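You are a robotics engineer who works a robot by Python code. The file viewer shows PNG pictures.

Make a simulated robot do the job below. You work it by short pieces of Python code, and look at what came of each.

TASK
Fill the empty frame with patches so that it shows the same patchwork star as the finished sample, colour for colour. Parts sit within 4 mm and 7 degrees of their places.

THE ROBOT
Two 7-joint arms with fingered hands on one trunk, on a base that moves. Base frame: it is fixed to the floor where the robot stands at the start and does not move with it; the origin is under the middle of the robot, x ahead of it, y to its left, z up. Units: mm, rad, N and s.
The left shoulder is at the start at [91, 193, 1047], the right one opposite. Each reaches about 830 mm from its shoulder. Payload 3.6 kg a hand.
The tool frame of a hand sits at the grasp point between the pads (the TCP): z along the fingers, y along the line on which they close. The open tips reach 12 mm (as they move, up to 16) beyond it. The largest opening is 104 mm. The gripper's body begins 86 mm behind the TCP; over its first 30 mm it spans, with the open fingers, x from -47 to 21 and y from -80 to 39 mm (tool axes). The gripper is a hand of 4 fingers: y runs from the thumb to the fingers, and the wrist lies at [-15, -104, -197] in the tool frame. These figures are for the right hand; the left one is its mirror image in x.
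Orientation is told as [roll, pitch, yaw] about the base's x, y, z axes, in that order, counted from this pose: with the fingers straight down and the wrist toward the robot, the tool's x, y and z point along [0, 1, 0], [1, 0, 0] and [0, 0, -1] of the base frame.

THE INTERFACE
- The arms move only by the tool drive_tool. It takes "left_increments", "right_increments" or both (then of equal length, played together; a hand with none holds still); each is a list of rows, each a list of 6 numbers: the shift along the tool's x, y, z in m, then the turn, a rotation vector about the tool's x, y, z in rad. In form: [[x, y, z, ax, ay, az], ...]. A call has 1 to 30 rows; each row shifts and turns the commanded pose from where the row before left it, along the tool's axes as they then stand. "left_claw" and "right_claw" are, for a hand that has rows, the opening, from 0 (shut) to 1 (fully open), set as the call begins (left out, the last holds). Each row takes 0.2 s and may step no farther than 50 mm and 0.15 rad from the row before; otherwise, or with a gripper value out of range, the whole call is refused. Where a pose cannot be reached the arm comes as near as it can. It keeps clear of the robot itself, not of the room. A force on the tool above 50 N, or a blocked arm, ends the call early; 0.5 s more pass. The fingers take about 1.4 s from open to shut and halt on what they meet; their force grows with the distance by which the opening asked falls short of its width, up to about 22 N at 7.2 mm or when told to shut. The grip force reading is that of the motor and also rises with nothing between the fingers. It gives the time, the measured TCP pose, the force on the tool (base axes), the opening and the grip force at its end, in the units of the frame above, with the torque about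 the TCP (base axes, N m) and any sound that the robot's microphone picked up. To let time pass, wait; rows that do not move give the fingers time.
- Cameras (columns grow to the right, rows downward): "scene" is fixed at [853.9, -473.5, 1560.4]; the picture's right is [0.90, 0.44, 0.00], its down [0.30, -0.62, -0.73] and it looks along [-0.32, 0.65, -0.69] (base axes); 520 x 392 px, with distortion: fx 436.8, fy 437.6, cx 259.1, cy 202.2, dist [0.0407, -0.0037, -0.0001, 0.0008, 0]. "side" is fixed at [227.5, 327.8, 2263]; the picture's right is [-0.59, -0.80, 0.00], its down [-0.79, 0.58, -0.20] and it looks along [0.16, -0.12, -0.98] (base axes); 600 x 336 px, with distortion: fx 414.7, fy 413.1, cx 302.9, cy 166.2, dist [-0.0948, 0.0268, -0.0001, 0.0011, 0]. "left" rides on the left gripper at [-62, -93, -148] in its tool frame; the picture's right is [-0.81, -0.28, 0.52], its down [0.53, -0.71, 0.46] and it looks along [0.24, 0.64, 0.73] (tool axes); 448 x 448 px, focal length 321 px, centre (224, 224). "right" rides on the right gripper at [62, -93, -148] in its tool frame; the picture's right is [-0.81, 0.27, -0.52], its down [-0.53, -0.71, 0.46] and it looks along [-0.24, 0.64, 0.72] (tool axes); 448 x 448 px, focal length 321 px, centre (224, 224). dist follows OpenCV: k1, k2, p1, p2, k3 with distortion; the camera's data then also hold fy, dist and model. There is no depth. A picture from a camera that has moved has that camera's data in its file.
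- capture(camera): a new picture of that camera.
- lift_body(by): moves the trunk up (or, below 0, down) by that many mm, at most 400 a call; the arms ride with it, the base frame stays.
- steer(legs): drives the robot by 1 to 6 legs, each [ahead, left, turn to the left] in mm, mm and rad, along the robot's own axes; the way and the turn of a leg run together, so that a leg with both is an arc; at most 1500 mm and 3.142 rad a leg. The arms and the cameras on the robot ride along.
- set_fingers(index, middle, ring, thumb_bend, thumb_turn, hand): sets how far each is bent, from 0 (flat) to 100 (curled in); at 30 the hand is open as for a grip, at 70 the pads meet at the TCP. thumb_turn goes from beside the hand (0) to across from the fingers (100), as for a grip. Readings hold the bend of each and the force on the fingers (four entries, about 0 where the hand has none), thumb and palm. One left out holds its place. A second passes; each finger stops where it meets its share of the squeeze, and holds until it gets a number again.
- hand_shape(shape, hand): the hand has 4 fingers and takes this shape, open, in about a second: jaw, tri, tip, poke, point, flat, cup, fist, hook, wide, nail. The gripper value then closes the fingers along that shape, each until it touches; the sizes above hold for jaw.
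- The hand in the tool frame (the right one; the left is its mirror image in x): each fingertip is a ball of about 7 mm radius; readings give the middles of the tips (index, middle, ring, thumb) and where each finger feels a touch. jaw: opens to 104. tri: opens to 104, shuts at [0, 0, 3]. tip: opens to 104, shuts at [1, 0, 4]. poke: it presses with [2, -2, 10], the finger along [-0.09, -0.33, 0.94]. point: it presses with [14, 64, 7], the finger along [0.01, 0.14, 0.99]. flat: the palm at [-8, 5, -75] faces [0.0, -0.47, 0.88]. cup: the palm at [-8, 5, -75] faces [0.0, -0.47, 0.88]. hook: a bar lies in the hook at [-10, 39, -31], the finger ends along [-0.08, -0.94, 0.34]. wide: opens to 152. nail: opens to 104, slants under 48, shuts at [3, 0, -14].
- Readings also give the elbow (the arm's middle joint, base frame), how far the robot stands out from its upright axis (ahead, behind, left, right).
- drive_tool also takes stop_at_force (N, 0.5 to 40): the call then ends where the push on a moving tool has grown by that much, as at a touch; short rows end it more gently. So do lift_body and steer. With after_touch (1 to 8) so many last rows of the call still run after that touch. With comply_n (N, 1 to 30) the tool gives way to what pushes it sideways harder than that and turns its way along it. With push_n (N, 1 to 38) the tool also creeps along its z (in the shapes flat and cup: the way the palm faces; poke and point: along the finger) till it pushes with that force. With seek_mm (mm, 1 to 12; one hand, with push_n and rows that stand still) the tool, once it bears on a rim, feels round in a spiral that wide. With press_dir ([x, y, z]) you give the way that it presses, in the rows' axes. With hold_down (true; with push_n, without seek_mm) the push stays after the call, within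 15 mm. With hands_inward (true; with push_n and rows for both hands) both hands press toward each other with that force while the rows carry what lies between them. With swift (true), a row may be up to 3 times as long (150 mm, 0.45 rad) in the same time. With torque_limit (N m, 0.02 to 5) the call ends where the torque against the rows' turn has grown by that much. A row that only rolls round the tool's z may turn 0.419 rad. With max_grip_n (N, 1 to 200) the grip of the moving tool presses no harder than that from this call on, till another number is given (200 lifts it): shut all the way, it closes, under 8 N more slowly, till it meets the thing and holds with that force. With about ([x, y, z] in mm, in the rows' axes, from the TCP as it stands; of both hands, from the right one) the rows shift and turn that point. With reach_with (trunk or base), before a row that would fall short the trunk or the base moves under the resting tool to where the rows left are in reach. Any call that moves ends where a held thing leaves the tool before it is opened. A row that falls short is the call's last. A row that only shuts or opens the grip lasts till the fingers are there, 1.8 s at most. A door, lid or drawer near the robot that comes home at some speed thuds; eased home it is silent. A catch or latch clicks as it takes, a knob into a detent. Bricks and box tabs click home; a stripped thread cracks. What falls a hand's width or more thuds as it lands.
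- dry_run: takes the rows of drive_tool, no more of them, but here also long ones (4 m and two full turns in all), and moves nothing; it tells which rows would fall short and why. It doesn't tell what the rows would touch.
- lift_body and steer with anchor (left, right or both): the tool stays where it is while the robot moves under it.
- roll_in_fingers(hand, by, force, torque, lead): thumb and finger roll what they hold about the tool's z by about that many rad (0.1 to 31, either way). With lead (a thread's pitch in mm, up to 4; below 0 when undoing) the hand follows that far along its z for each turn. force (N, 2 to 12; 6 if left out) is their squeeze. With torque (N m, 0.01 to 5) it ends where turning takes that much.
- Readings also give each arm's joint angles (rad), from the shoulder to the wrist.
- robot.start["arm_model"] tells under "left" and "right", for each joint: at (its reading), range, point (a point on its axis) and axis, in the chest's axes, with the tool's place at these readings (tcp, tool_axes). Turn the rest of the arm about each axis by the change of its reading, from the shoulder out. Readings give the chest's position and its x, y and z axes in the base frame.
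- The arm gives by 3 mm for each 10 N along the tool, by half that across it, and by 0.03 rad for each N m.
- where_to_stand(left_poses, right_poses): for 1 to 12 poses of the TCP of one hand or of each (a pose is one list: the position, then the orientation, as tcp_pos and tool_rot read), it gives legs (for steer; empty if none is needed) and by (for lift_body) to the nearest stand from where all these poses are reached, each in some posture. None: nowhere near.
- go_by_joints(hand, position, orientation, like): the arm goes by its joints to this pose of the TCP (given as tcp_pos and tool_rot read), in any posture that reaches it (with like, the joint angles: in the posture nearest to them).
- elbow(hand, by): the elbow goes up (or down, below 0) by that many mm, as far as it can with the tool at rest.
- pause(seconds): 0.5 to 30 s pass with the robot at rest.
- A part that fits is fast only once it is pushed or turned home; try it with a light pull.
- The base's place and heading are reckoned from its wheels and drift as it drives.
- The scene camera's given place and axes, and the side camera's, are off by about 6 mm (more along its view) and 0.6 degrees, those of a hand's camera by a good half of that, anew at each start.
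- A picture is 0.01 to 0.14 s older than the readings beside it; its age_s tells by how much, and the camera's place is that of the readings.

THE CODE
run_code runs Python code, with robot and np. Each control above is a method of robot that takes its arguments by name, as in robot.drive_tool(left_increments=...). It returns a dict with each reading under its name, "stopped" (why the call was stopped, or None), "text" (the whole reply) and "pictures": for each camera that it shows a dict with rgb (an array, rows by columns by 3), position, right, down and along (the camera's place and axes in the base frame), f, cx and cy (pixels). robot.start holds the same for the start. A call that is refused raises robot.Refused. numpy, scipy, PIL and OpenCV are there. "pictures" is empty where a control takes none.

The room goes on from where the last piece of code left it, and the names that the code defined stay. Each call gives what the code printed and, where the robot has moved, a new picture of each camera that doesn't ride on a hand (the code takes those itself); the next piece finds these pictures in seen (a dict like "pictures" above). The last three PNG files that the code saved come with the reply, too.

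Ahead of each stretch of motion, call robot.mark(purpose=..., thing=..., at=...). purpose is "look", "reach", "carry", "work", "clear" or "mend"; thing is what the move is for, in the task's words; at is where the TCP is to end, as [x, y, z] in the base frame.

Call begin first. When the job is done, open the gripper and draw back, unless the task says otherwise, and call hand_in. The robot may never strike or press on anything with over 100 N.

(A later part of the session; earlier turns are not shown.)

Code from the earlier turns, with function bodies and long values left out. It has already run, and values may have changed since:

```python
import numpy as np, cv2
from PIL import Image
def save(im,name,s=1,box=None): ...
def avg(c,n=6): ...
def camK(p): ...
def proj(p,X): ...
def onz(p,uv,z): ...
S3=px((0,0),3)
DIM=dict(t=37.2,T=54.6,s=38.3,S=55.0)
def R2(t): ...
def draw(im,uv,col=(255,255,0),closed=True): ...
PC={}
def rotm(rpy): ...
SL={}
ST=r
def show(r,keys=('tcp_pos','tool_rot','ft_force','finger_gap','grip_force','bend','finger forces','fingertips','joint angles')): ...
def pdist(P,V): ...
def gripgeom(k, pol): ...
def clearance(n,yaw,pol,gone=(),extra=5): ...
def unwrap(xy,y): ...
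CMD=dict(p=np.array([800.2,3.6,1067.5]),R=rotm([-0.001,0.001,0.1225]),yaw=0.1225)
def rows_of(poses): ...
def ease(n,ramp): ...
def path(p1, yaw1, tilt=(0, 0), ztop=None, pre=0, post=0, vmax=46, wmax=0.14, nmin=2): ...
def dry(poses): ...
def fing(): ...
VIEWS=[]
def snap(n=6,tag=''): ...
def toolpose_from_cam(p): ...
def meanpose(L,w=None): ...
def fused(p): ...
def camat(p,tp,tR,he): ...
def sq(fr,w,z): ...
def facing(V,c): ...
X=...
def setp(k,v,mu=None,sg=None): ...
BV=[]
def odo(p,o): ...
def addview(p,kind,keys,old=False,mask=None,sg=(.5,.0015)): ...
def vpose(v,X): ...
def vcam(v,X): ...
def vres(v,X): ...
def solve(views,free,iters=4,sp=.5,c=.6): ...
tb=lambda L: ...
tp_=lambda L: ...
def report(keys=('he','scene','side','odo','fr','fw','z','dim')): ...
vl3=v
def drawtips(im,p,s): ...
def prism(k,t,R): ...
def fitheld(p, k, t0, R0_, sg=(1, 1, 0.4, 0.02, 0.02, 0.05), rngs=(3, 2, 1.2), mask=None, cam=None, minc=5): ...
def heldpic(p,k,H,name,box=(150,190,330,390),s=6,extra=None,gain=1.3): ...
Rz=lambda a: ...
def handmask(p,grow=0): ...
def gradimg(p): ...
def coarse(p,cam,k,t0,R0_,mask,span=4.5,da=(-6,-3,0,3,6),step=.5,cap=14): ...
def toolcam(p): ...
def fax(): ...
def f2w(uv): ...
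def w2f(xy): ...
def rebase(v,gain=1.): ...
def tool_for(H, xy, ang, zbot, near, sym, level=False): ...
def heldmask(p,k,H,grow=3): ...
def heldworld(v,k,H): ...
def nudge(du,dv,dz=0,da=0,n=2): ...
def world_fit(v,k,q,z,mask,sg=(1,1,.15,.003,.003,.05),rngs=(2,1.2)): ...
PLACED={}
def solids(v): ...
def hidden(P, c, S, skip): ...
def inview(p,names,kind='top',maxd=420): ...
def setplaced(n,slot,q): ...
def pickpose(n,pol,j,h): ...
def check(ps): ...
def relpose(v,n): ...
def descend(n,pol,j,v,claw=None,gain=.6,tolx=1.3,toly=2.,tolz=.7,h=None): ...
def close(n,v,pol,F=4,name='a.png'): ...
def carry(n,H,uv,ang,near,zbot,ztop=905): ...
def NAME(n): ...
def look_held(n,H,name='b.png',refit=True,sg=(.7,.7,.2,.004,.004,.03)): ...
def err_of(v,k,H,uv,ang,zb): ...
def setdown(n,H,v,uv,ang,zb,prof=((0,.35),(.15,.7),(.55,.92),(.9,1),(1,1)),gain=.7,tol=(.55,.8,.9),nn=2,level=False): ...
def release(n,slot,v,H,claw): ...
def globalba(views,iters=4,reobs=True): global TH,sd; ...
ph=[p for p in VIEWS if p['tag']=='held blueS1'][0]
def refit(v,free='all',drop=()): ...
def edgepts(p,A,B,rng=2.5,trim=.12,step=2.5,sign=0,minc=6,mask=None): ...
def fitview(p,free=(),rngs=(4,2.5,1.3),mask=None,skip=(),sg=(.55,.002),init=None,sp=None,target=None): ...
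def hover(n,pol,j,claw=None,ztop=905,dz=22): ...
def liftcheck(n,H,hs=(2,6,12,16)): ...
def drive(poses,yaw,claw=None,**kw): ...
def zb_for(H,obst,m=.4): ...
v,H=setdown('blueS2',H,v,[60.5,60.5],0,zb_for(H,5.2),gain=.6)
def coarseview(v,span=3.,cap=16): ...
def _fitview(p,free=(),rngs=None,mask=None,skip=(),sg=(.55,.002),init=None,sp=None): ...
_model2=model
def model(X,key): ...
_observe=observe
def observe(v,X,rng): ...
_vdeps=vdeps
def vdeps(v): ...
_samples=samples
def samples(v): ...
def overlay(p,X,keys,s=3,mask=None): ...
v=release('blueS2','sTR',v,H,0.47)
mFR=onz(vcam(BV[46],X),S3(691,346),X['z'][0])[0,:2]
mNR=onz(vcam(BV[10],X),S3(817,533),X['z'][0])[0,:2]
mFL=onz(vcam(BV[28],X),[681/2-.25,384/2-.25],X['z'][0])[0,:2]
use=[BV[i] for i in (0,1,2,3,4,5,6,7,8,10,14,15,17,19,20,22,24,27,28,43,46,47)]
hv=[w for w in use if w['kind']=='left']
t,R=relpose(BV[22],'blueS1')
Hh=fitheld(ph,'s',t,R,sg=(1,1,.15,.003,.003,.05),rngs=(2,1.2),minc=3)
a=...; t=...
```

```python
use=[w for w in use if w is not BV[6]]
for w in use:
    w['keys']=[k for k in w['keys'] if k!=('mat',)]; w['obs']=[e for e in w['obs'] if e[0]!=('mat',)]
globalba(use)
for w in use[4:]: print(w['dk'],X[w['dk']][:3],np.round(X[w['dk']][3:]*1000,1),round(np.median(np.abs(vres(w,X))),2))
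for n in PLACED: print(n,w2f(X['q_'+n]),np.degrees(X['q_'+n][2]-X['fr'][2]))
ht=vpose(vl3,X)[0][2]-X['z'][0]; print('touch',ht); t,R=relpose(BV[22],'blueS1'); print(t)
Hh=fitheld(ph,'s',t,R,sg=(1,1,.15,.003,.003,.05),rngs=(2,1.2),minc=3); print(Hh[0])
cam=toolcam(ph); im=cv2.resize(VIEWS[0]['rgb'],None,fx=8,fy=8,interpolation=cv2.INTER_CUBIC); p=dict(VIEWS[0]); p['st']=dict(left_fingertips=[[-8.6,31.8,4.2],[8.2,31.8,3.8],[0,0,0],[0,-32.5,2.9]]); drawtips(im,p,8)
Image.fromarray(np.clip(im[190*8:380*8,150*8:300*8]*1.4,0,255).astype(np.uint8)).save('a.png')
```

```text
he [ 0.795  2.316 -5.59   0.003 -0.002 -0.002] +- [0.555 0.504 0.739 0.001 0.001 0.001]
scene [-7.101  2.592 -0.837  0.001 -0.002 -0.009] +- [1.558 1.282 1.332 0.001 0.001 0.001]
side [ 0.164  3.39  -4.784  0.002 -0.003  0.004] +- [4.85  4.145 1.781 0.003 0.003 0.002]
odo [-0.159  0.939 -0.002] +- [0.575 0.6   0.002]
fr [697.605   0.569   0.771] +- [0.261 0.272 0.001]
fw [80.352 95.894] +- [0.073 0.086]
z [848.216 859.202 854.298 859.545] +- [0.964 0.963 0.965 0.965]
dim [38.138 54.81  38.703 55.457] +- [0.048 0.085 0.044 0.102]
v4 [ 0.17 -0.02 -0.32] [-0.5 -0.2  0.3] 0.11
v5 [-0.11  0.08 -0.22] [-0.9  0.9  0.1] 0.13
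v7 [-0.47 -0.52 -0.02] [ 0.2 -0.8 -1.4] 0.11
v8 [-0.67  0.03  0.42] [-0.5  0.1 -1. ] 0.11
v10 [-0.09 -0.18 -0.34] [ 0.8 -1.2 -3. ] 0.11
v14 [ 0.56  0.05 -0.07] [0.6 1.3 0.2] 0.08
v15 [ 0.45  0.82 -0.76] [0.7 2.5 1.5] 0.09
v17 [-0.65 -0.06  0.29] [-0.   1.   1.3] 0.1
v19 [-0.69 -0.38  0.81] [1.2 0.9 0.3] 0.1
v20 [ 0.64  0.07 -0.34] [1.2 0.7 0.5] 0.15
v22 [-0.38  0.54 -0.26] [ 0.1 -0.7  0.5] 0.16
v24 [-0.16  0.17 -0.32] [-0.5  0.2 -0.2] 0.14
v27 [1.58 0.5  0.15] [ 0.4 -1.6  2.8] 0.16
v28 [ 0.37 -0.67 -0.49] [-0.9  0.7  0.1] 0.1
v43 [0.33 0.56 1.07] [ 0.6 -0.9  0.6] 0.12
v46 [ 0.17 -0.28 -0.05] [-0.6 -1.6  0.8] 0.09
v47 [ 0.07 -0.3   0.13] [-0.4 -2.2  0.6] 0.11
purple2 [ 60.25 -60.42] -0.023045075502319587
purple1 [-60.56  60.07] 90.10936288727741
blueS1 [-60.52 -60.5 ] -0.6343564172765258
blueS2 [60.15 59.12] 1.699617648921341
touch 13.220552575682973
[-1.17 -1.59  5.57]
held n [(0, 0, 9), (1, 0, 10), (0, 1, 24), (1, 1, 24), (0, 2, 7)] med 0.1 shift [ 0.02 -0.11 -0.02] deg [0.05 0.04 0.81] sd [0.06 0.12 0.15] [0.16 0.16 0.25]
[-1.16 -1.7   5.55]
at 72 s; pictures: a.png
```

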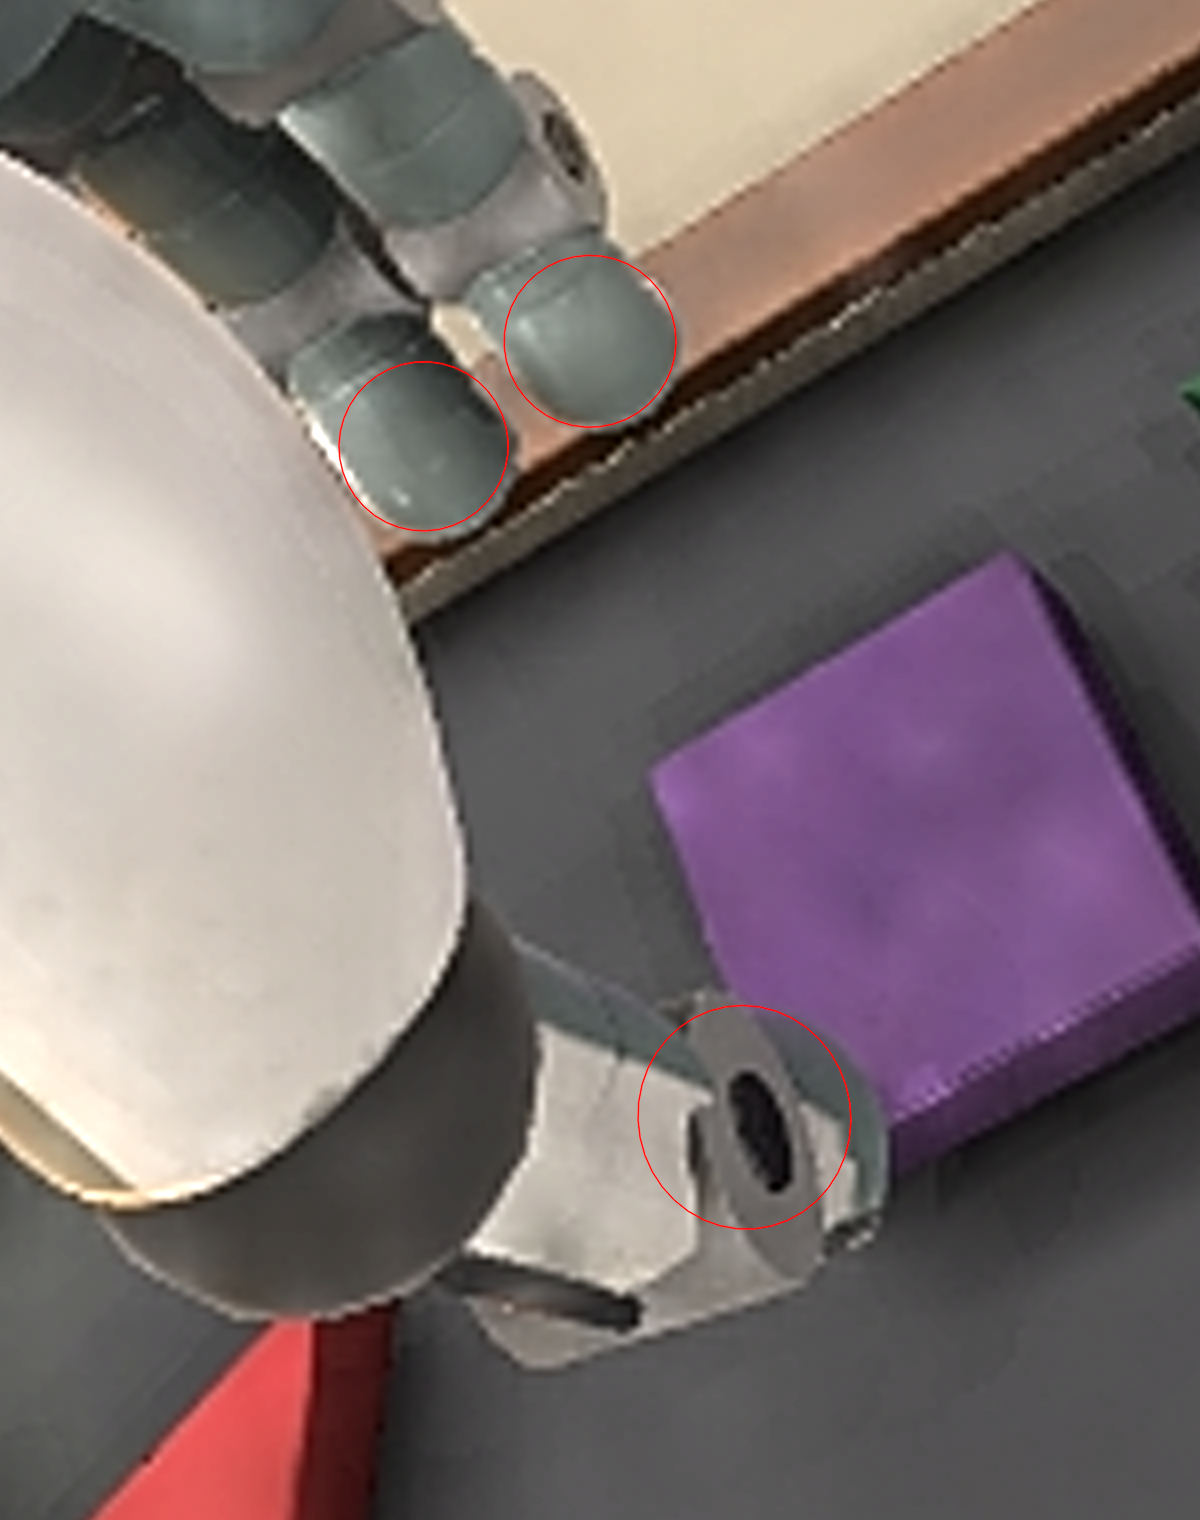

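```python
X['dim'][:]=[38.2,54.85,38.8,55.5]; DIM.update(dict(zip('tTsS',X['dim'])))
HG=15.4; LOW=12.7
GRIP={('s',0):np.array([-.9,-1.7]),('S',0):np.array([-.9,-1.7]),('T',1):np.array([-.9,4.8]),('T',0):np.array([-.7,-5.2]),('t',1):np.array([-.9,2.8]),('t',0):np.array([-.7,-3.25])}
OPEN={('s',0):.47,('S',0):.63,('T',1):.47,('T',0):.43,('t',1):.36,('t',0):.32}
rebase(BV[47],1.)
v=hover('cream2',1,0,ztop=900)
v=descend('cream2',1,0,v,tolx=.9)
c=vcam(v,X); heldpic(v['p'],'T',relpose(v,'cream2'),'b.png',box=(130,170,350,400),s=5)
```

```text
t 74.4 cmd [740.98 163.06 885.62] off [-1.48  0.04  1.08] mrad [-0.  7. -4.] F [-1.0, -0.3, 0.9] gap 48.9 grip 0.0
coarse 13.2 [1. 0.] 0.0
view 48 (array([ 0.3 , -0.3 , -0.33]), 14.2) n 205 med 0.15 p80 0.28 dev [-0.1  -0.26 -0.1 ] [-1.8 -1.   1.2] sd [0.12 0.11 0.22] vs cmd [-1.71 -1.04  0.64] [-3.  5. -3.]
cream2 [743.32 167.26  -1.97] in tool [-1.77  6.53 27.01] [0.606, 0.4, -0.183, 1.702, -0.152, -1.698, 1.119] [409.2, 90.4, 1008.4]
t 75.8 cmd [740.61 163.19 863.62] off [ 0.69 -0.19 -1.22] mrad [3. 4. 3.] F [0.3, 0.6, -0.9] gap 48.9 grip 0.0
coarse 11.8 [1. 0.] 0.0
view 49 (array([ 0.3 ,  0.3 , -0.33]), 13.6) n 223 med 0.17 p80 0.3 dev [0.52 0.03 0.31] [-2.6 -0.7 -0. ] sd [0.07 0.06 0.11] vs cmd [ 1.71 -0.53 -0.66] [0. 2. 2.]
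  patch in tool [0.8  4.61 3.76] err [ 1.7  -0.19 -0.66] [0.0, 0.0, 0.0, 0.0, 0.0, 0.0]
t 76.7 cmd [739.14 163.63 864.21] off [ 0.26  0.07 -0.71] mrad [3. 4. 3.] F [-0.1, 0.2, -0.4] gap 48.9 grip 0.0
coarse 12.4 [1. 0.] 0.0
view 50 (array([-0.  , -0.  ,  0.33]), 13.7) n 220 med 0.18 p80 0.33 dev [ 0.1  -0.14  0.7 ] [-3.  -1.9  0.7] sd [0.08 0.09 0.14] vs cmd [1.28 0.37 0.33] [0. 2. 3.]
  patch in tool [-1.43  4.09  5.34] err [-0.53 -0.71  0.92] [0.0, 0.0, 0.0, 0.0, 0.0, 0.0]
t 77.3 cmd [739.33 162.85 863.38] off [ 1.57  1.25 -1.78] mrad [2. 3. 1.] F [-0.2, -0.1, 0.8] gap 48.9 grip 0.1
coarse 12.3 [1. 0.] 0.0
view 51 (array([-0.  ,  0.3 ,  0.33]), 13.6) n 215 med 0.18 p80 0.31 dev [-0.2   0.08  0.77] [-2.6 -0.4  0.6] sd [0.08 0.08 0.13] vs cmd [ 1.23  0.94 -0.41] [0. 1. 2.]
  patch in tool [-1.22  4.3   3.76] err [-0.32 -0.5  -0.65] [0.0, 0.0, 0.1, 0.0, 0.0, 0.0]
at 77 s; pictures: scene, side, a.png, b.png
```

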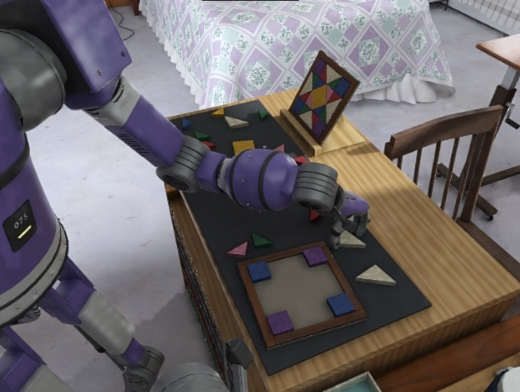

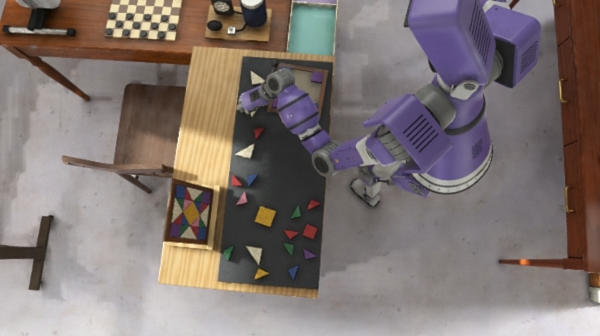

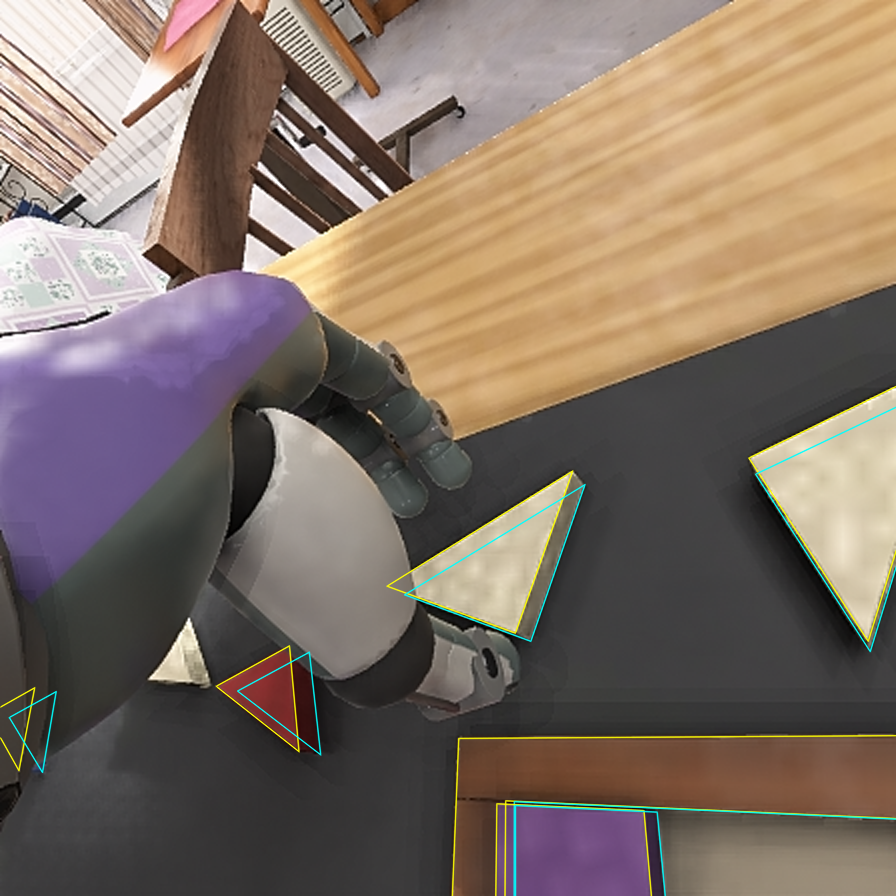

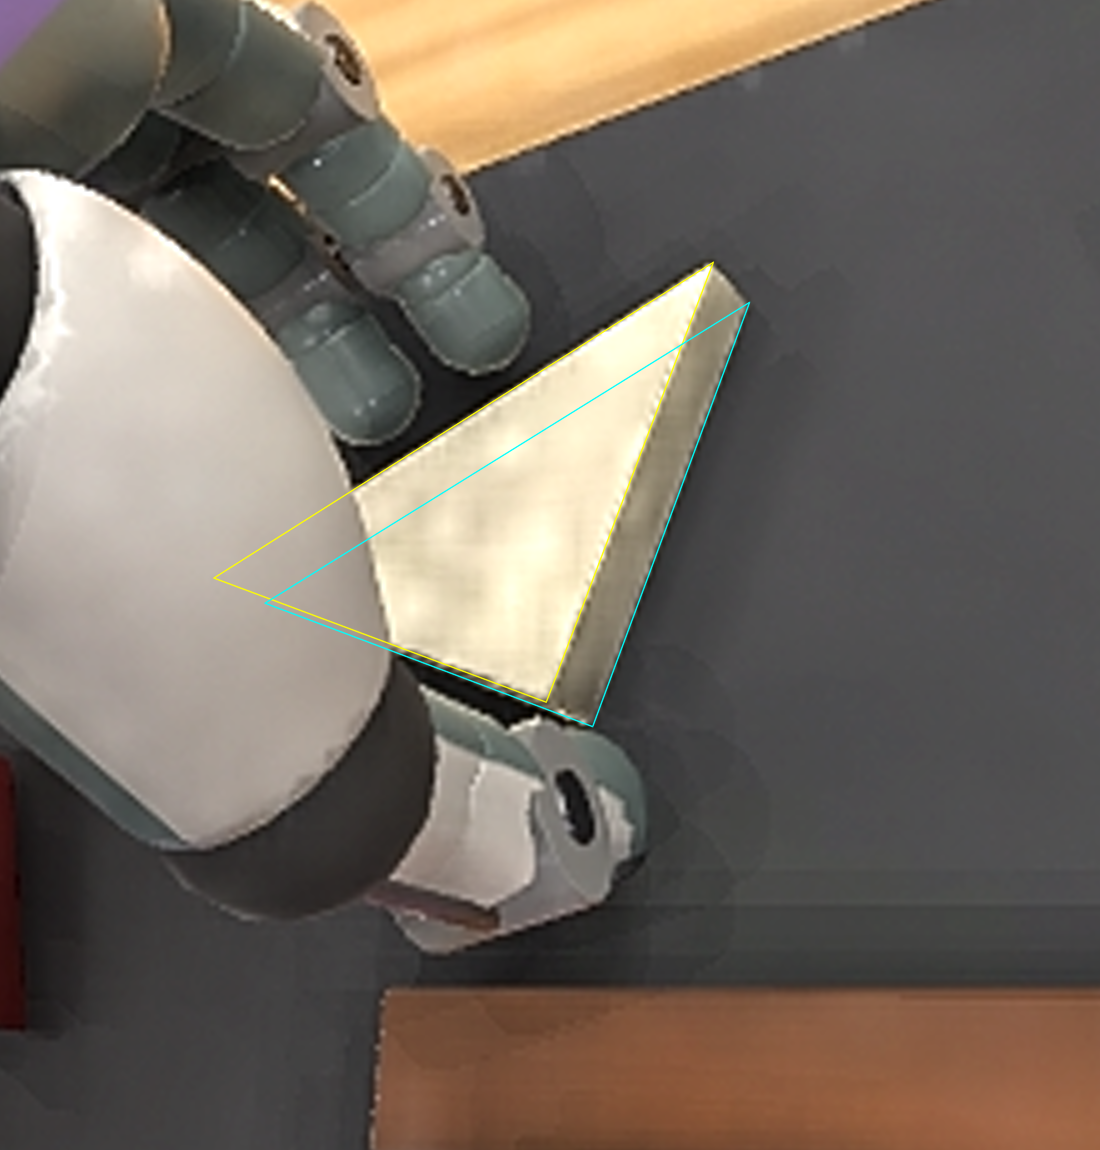

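```python
H=close('cream2',v,1)
```

```text
t 78.4 cmd [740.19 163.51 863.09] off [ 0.51  0.69 -1.49] mrad [3. 3. 2.] F [0.4, -1.1, 0.7] gap 35.5 grip 4.0
[[-8.0, 23.2, 3.8], [8.8, 23.0, 3.1], [24.7, -7.6, -56.9], [-0.1, -27.3, 2.8]] [1.4, 1.7, 0.1, 0.1, 2.8, 0.0] [0.586, 0.387, -0.188, 1.644, -0.171, -1.627, 1.147] [('left_touch', [[-9.0, 18.2, 4.4], [9.4, 17.2, 3.7], None, [-2.5, -21.0, 3.3]])]
view 52 (array([-0.3 , -0.  ,  0.33]), 12.9) n 124 med 0.14 p80 0.34 dev [-0.23  0.11  0.75] [-2.1 -0.7  0.1] sd [0.09 0.09 0.16] vs cmd [ 0.14  0.4  -0.15] [1. 1. 1.]
coarse 10.9 [-0.5  0. ] -3.0
held n [(0, 0, 39), (1, 0, 37), (0, 1, 17)] med 0.17 shift [0.26 0.38 0.03] deg [-0.12  0.15  0.88] sd [0.11 0.16 0.15] [0.17 0.16 0.2 ]
in hand [-1.47  4.68  3.77]
at 78 s; pictures: scene, side, a.png
```

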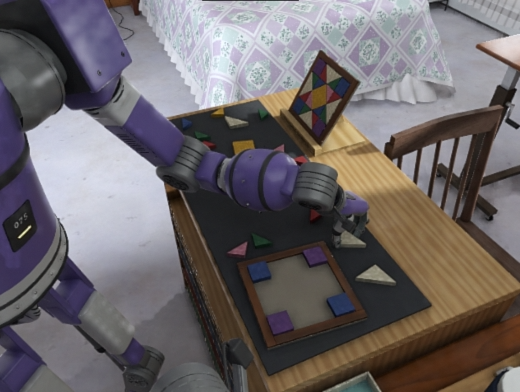

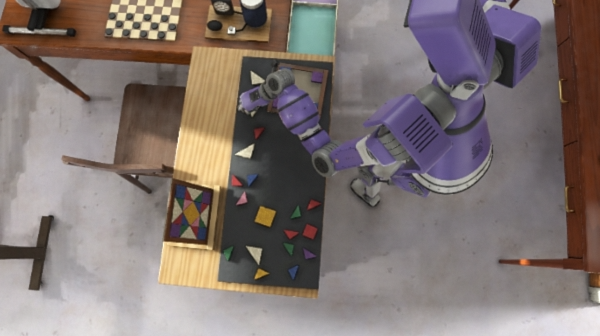

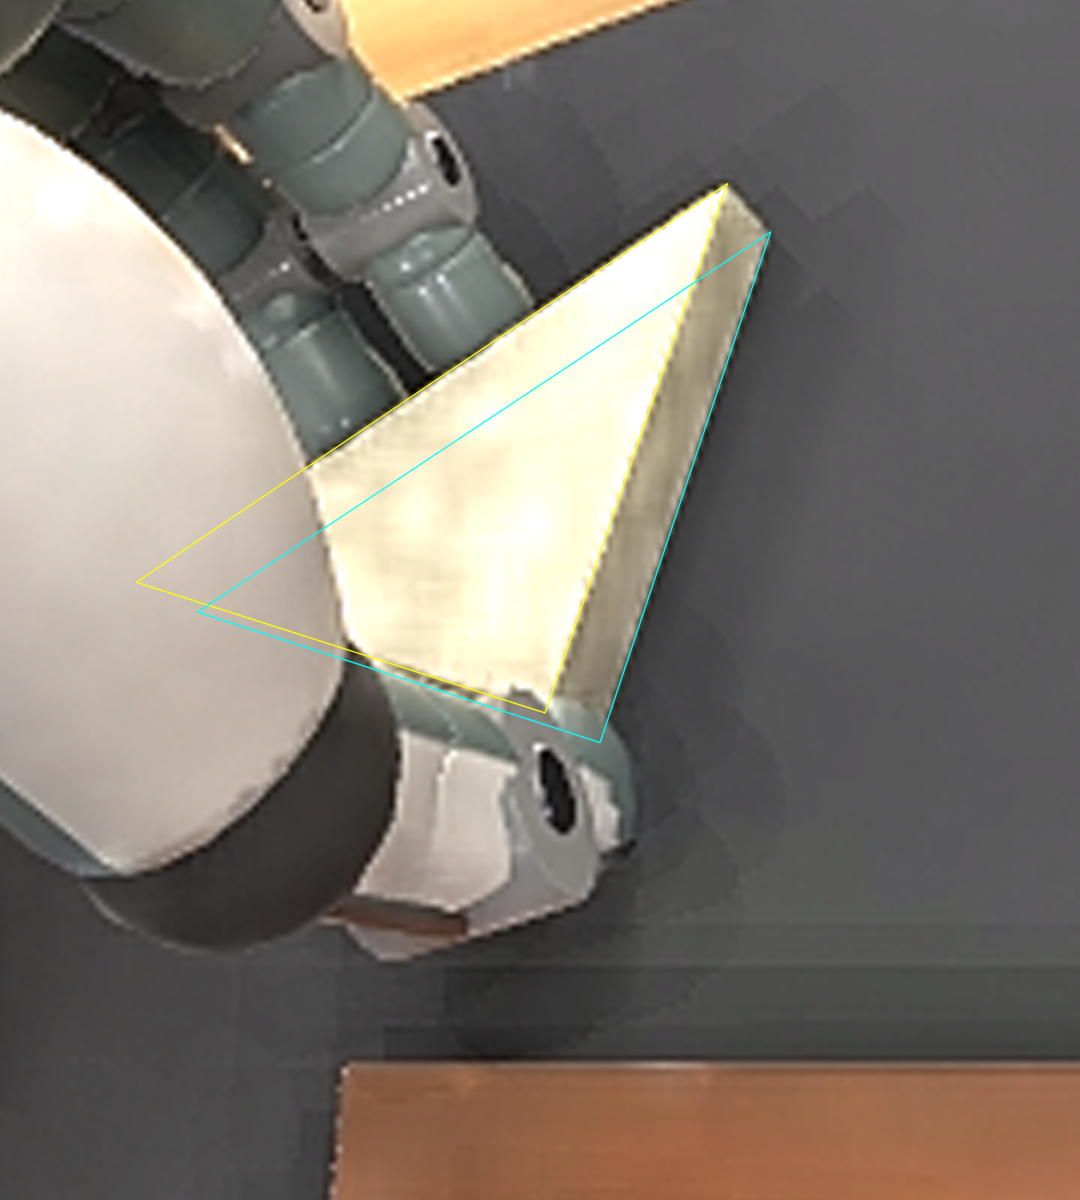

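```python
robot.mark(purpose='carry',thing='cream triangle patch',at=[742,44,880])
H2=liftcheck('cream2',H,hs=(2,7,14,20,23))
```

```text
t 79.8 cmd [740.19 163.51 886.09] off [-2.69  0.29 -0.69] mrad [2. 2. 2.] F [0.1, -0.3, -0.4] gap 34.6 grip 3.9
[[-9.1, 23.3, 3.8], [8.8, 23.0, 3.1], [24.9, -6.3, -62.1], [-0.1, -27.3, 2.8]] [2.1, 2.1, 0.0, 0.0, 3.9, 0.1] [0.602, 0.394, -0.175, 1.7, -0.162, -1.691, 1.119] [('left_touch', [[-9.0, 17.6, 4.8], [9.0, 17.1, 4.1], None, [-1.3, -21.8, 3.5]])]
held n [(0, 0, 39), (1, 0, 37), (0, 1, 18)] med 0.07 shift [-0.26 -0.2   0.19] deg [-0.21  0.62 -0.15] sd [0.16 0.35 0.44] [0.79 0.74 0.63]
at 80 s; pictures: scene, side, c.png
```

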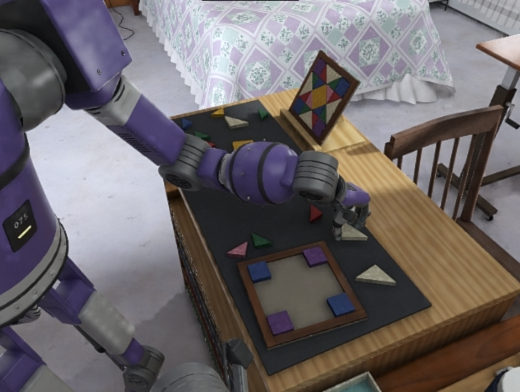

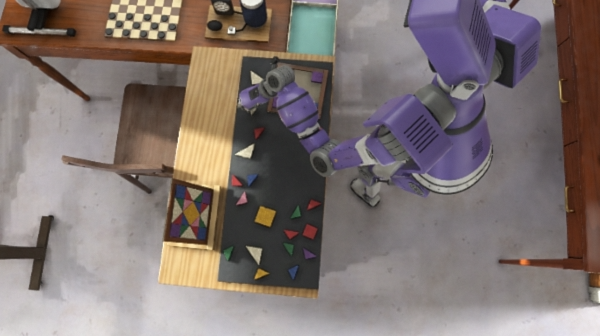

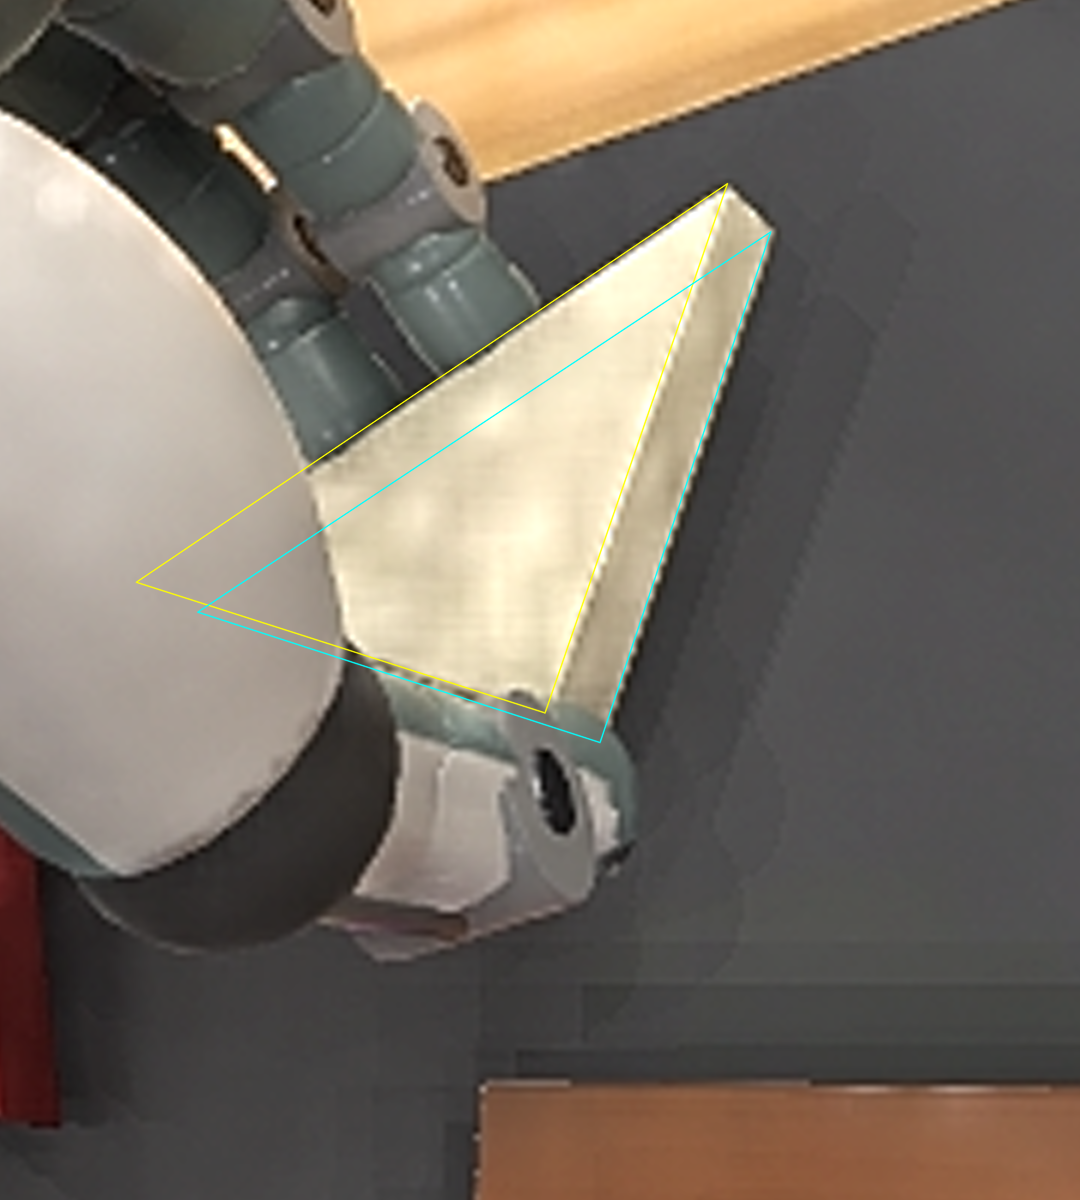

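```python
H=fitheld(VIEWS[-1],'T',*H,sg=(.7,.7,.2,.004,.004,.03),rngs=(1.5,1.2),minc=3)
carry('cream2',H,[-.2,64.5],SL['cT']['a'],44,X['z'][2]+15,ztop=890)
v,H=look_held('cream2',H)
```

```text
held n [(0, 0, 39), (1, 0, 37), (0, 1, 18)] med 0.11 shift [-0.28 -0.35  0.06] deg [-0.12  0.15  0.01] sd [0.11 0.18 0.19] [0.21 0.21 0.21]
t 82.0 cmd [739.32  44.02 884.12] off [-0.42 -1.22  0.88] mrad [ 2.  6. -1.] F [-0.1, -0.1, 0.7] gap 34.1 grip 4.4
[[-9.1, 23.3, 3.8], [8.8, 23.0, 3.1], [24.6, -4.7, -63.1], [-0.8, -26.6, 2.5]] [2.0, 2.0, 0.0, 0.1, 3.5, 0.1] [0.543, 0.367, -0.382, 1.895, -0.105, -1.642, 0.976] [('left_touch', [[-8.7, 17.8, 3.7], [8.6, 17.5, 4.3], None, [-3.2, -21.8, 3.4]])]
view 53 (array([ 0.6 , -0.3 , -0.33]), 13.8) n 321 med 0.13 p80 0.33 dev [ 0.63 -0.3  -0.27] [-3.  -0.3  0.1] sd [0.06 0.06 0.08] vs cmd [ 0.41 -1.2   0.18] [-1.  3. -0.]
held n [(0, 0, 39), (1, 0, 37), (0, 1, 18)] med 0.17 shift [ 0.05 -0.2   0.06] deg [-0.16  0.2  -0.28] sd [0.11 0.18 0.19] [0.21 0.21 0.21]
held: uv [ 0.82 63.77] ang -179.72 underside over floor [15.   14.84 15.47] tcp over floor 30.0
at 82 s; pictures: scene, side, b.png
```

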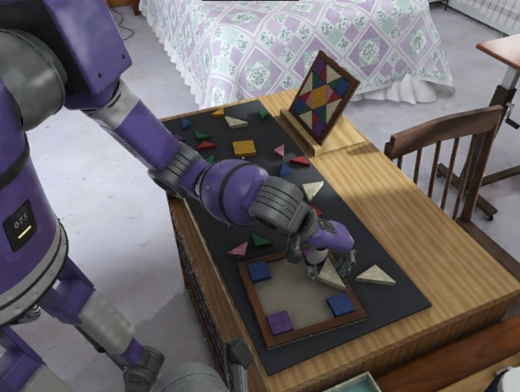

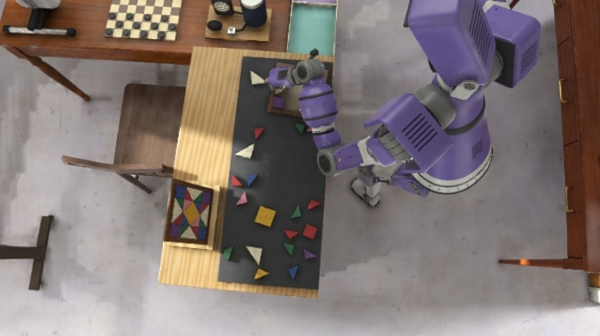

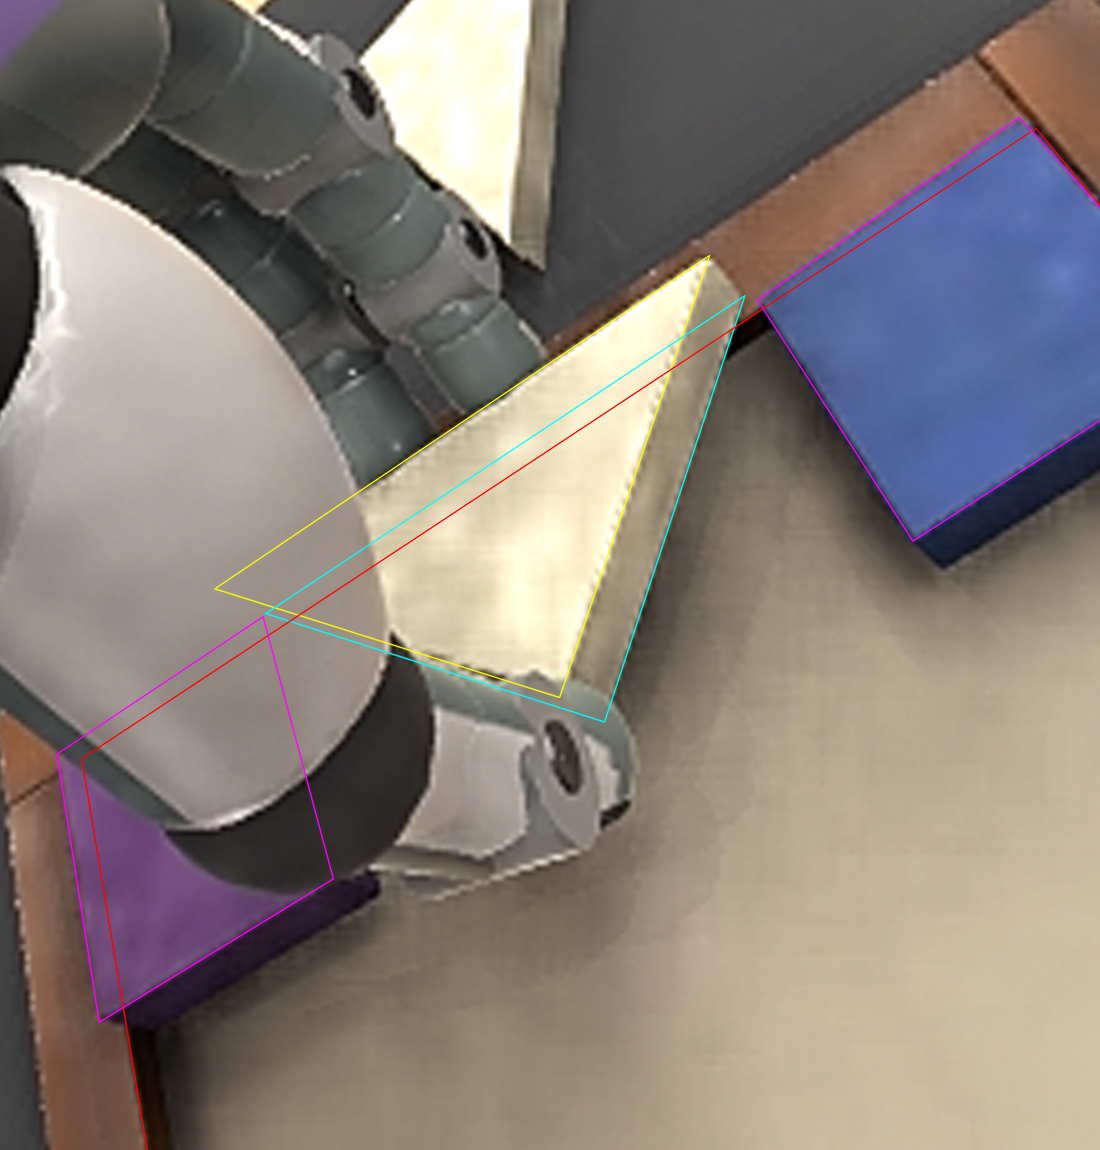

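```python
def setdown(n,H,v,uv,ang,zb,pre,gain=.6,tol=(.6,.8,.9),nn=1,refit=True):
    k=PC[n]['k']; rebase(v,gain); sym=4 if k in 'sS' else 1
    pos,y,tl=tool_for(H,f2w(uv),X['fr'][2]+ang,X['z'][2]+zb,CMD['yaw'],sym)
    pp,_,_=tool_for(H,f2w(np.array(uv)+pre),X['fr'][2]+ang,X['z'][2]+zb,CMD['yaw'],sym)
    p0=CMD['p'].copy(); R_=rotm([0,0,y]); dz=p0[2]-pos[2]
    W=[np.r_[pp[:2],pos[2]+dz*.8],np.r_[pp[:2],pos[2]+dz*.4],np.r_[pp[:2],pos[2]+dz*.1],np.r_[pp[:2]*.7+pos[:2]*.3,pos[2]],np.r_[pp[:2]*.25+pos[:2]*.75,pos[2]],pos,pos]
    drive([(w,R_) for w in W],y)
    return settle(n,H,uv,ang,zb,tol,nn,refit)
def settle(n,H,uv,ang,zb,tol=(.6,.8,.9),nn=1,refit=True):
    k=PC[n]['k']
    for it in range(nn+1):
        v,H2=look_held(n,H,refit=False); e=err_of(v,k,H,uv,ang,zb); print('  err',e,ST['left_finger forces'],ST.get('left_touch'))
        if (np.abs(e[:2]).max()<tol[0] and abs(e[2])<tol[1] and abs(e[3])<tol[2]) or it==nn: break
        if max(ST['left_finger forces'])>6.5: print('contact?'); break
        nudge(*(e*[.75,.75,.6,.8]))
    return v,H
v,H=setdown('cream2',H,v,[-.1,66.9],SL['cT']['a'],zb_for(H,5.2),pre=[0,-2.2],nn=0)
```

```text
t 83.8 cmd [741.28  45.7  872.6 ] off [ 0.32  0.7  -0.1 ] mrad [ 4. -0. -2.] F [-0.9, 0.3, -0.5] gap 33.2 grip 2.9
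view 54 (array([ 0.3 , -0.  ,  0.33]), 13.6) n 343 med 0.16 p80 0.35 dev [-0.04 -0.27  0.7 ] [-3.7 -0.6  1.3] sd [0.07 0.05 0.08] vs cmd [1.1  0.86 1.27] [ 1. -2. -1.]
held: uv [ 0.05 68.34] ang -180.06 underside over floor [4.47 4.61 5.03] tcp over floor 19.57
  err [-0.17 -1.41 -1.28  0.06] [0.6, 0.1, 0.0, 0.1, 0.8, 0.0] [[-10.5, 16.5, 2.9], None, None, [-3.1, -17.6, 2.1]]
at 84 s; pictures: scene, side, b.png
```

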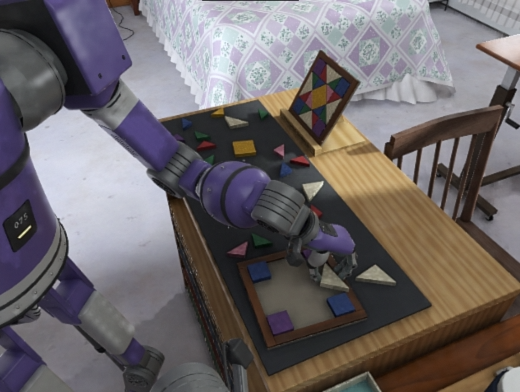

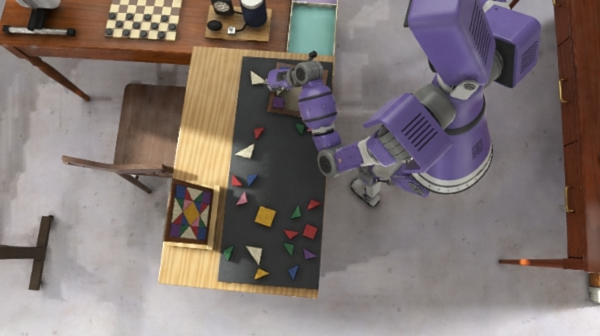

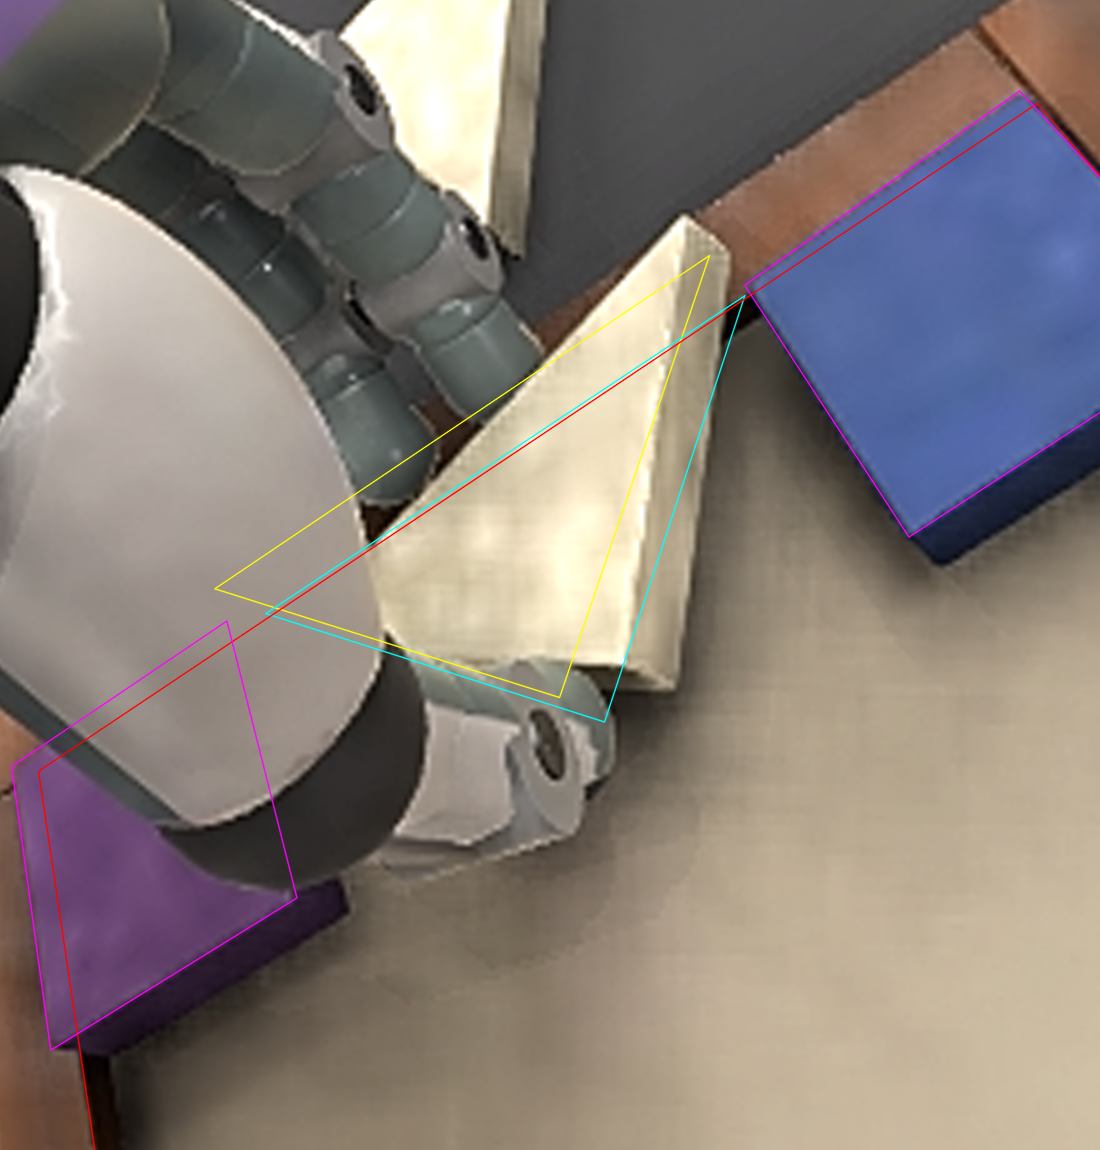

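```python
p=snap(4,'twist'); save(p['rgb'],'a.png',5,(130,170,350,400))
s_=avg('scene',4); save(s_['rgb'],'b.png',10,(280,230,400,330))
```

```text
at 84 s; pictures: a.png, b.png
```

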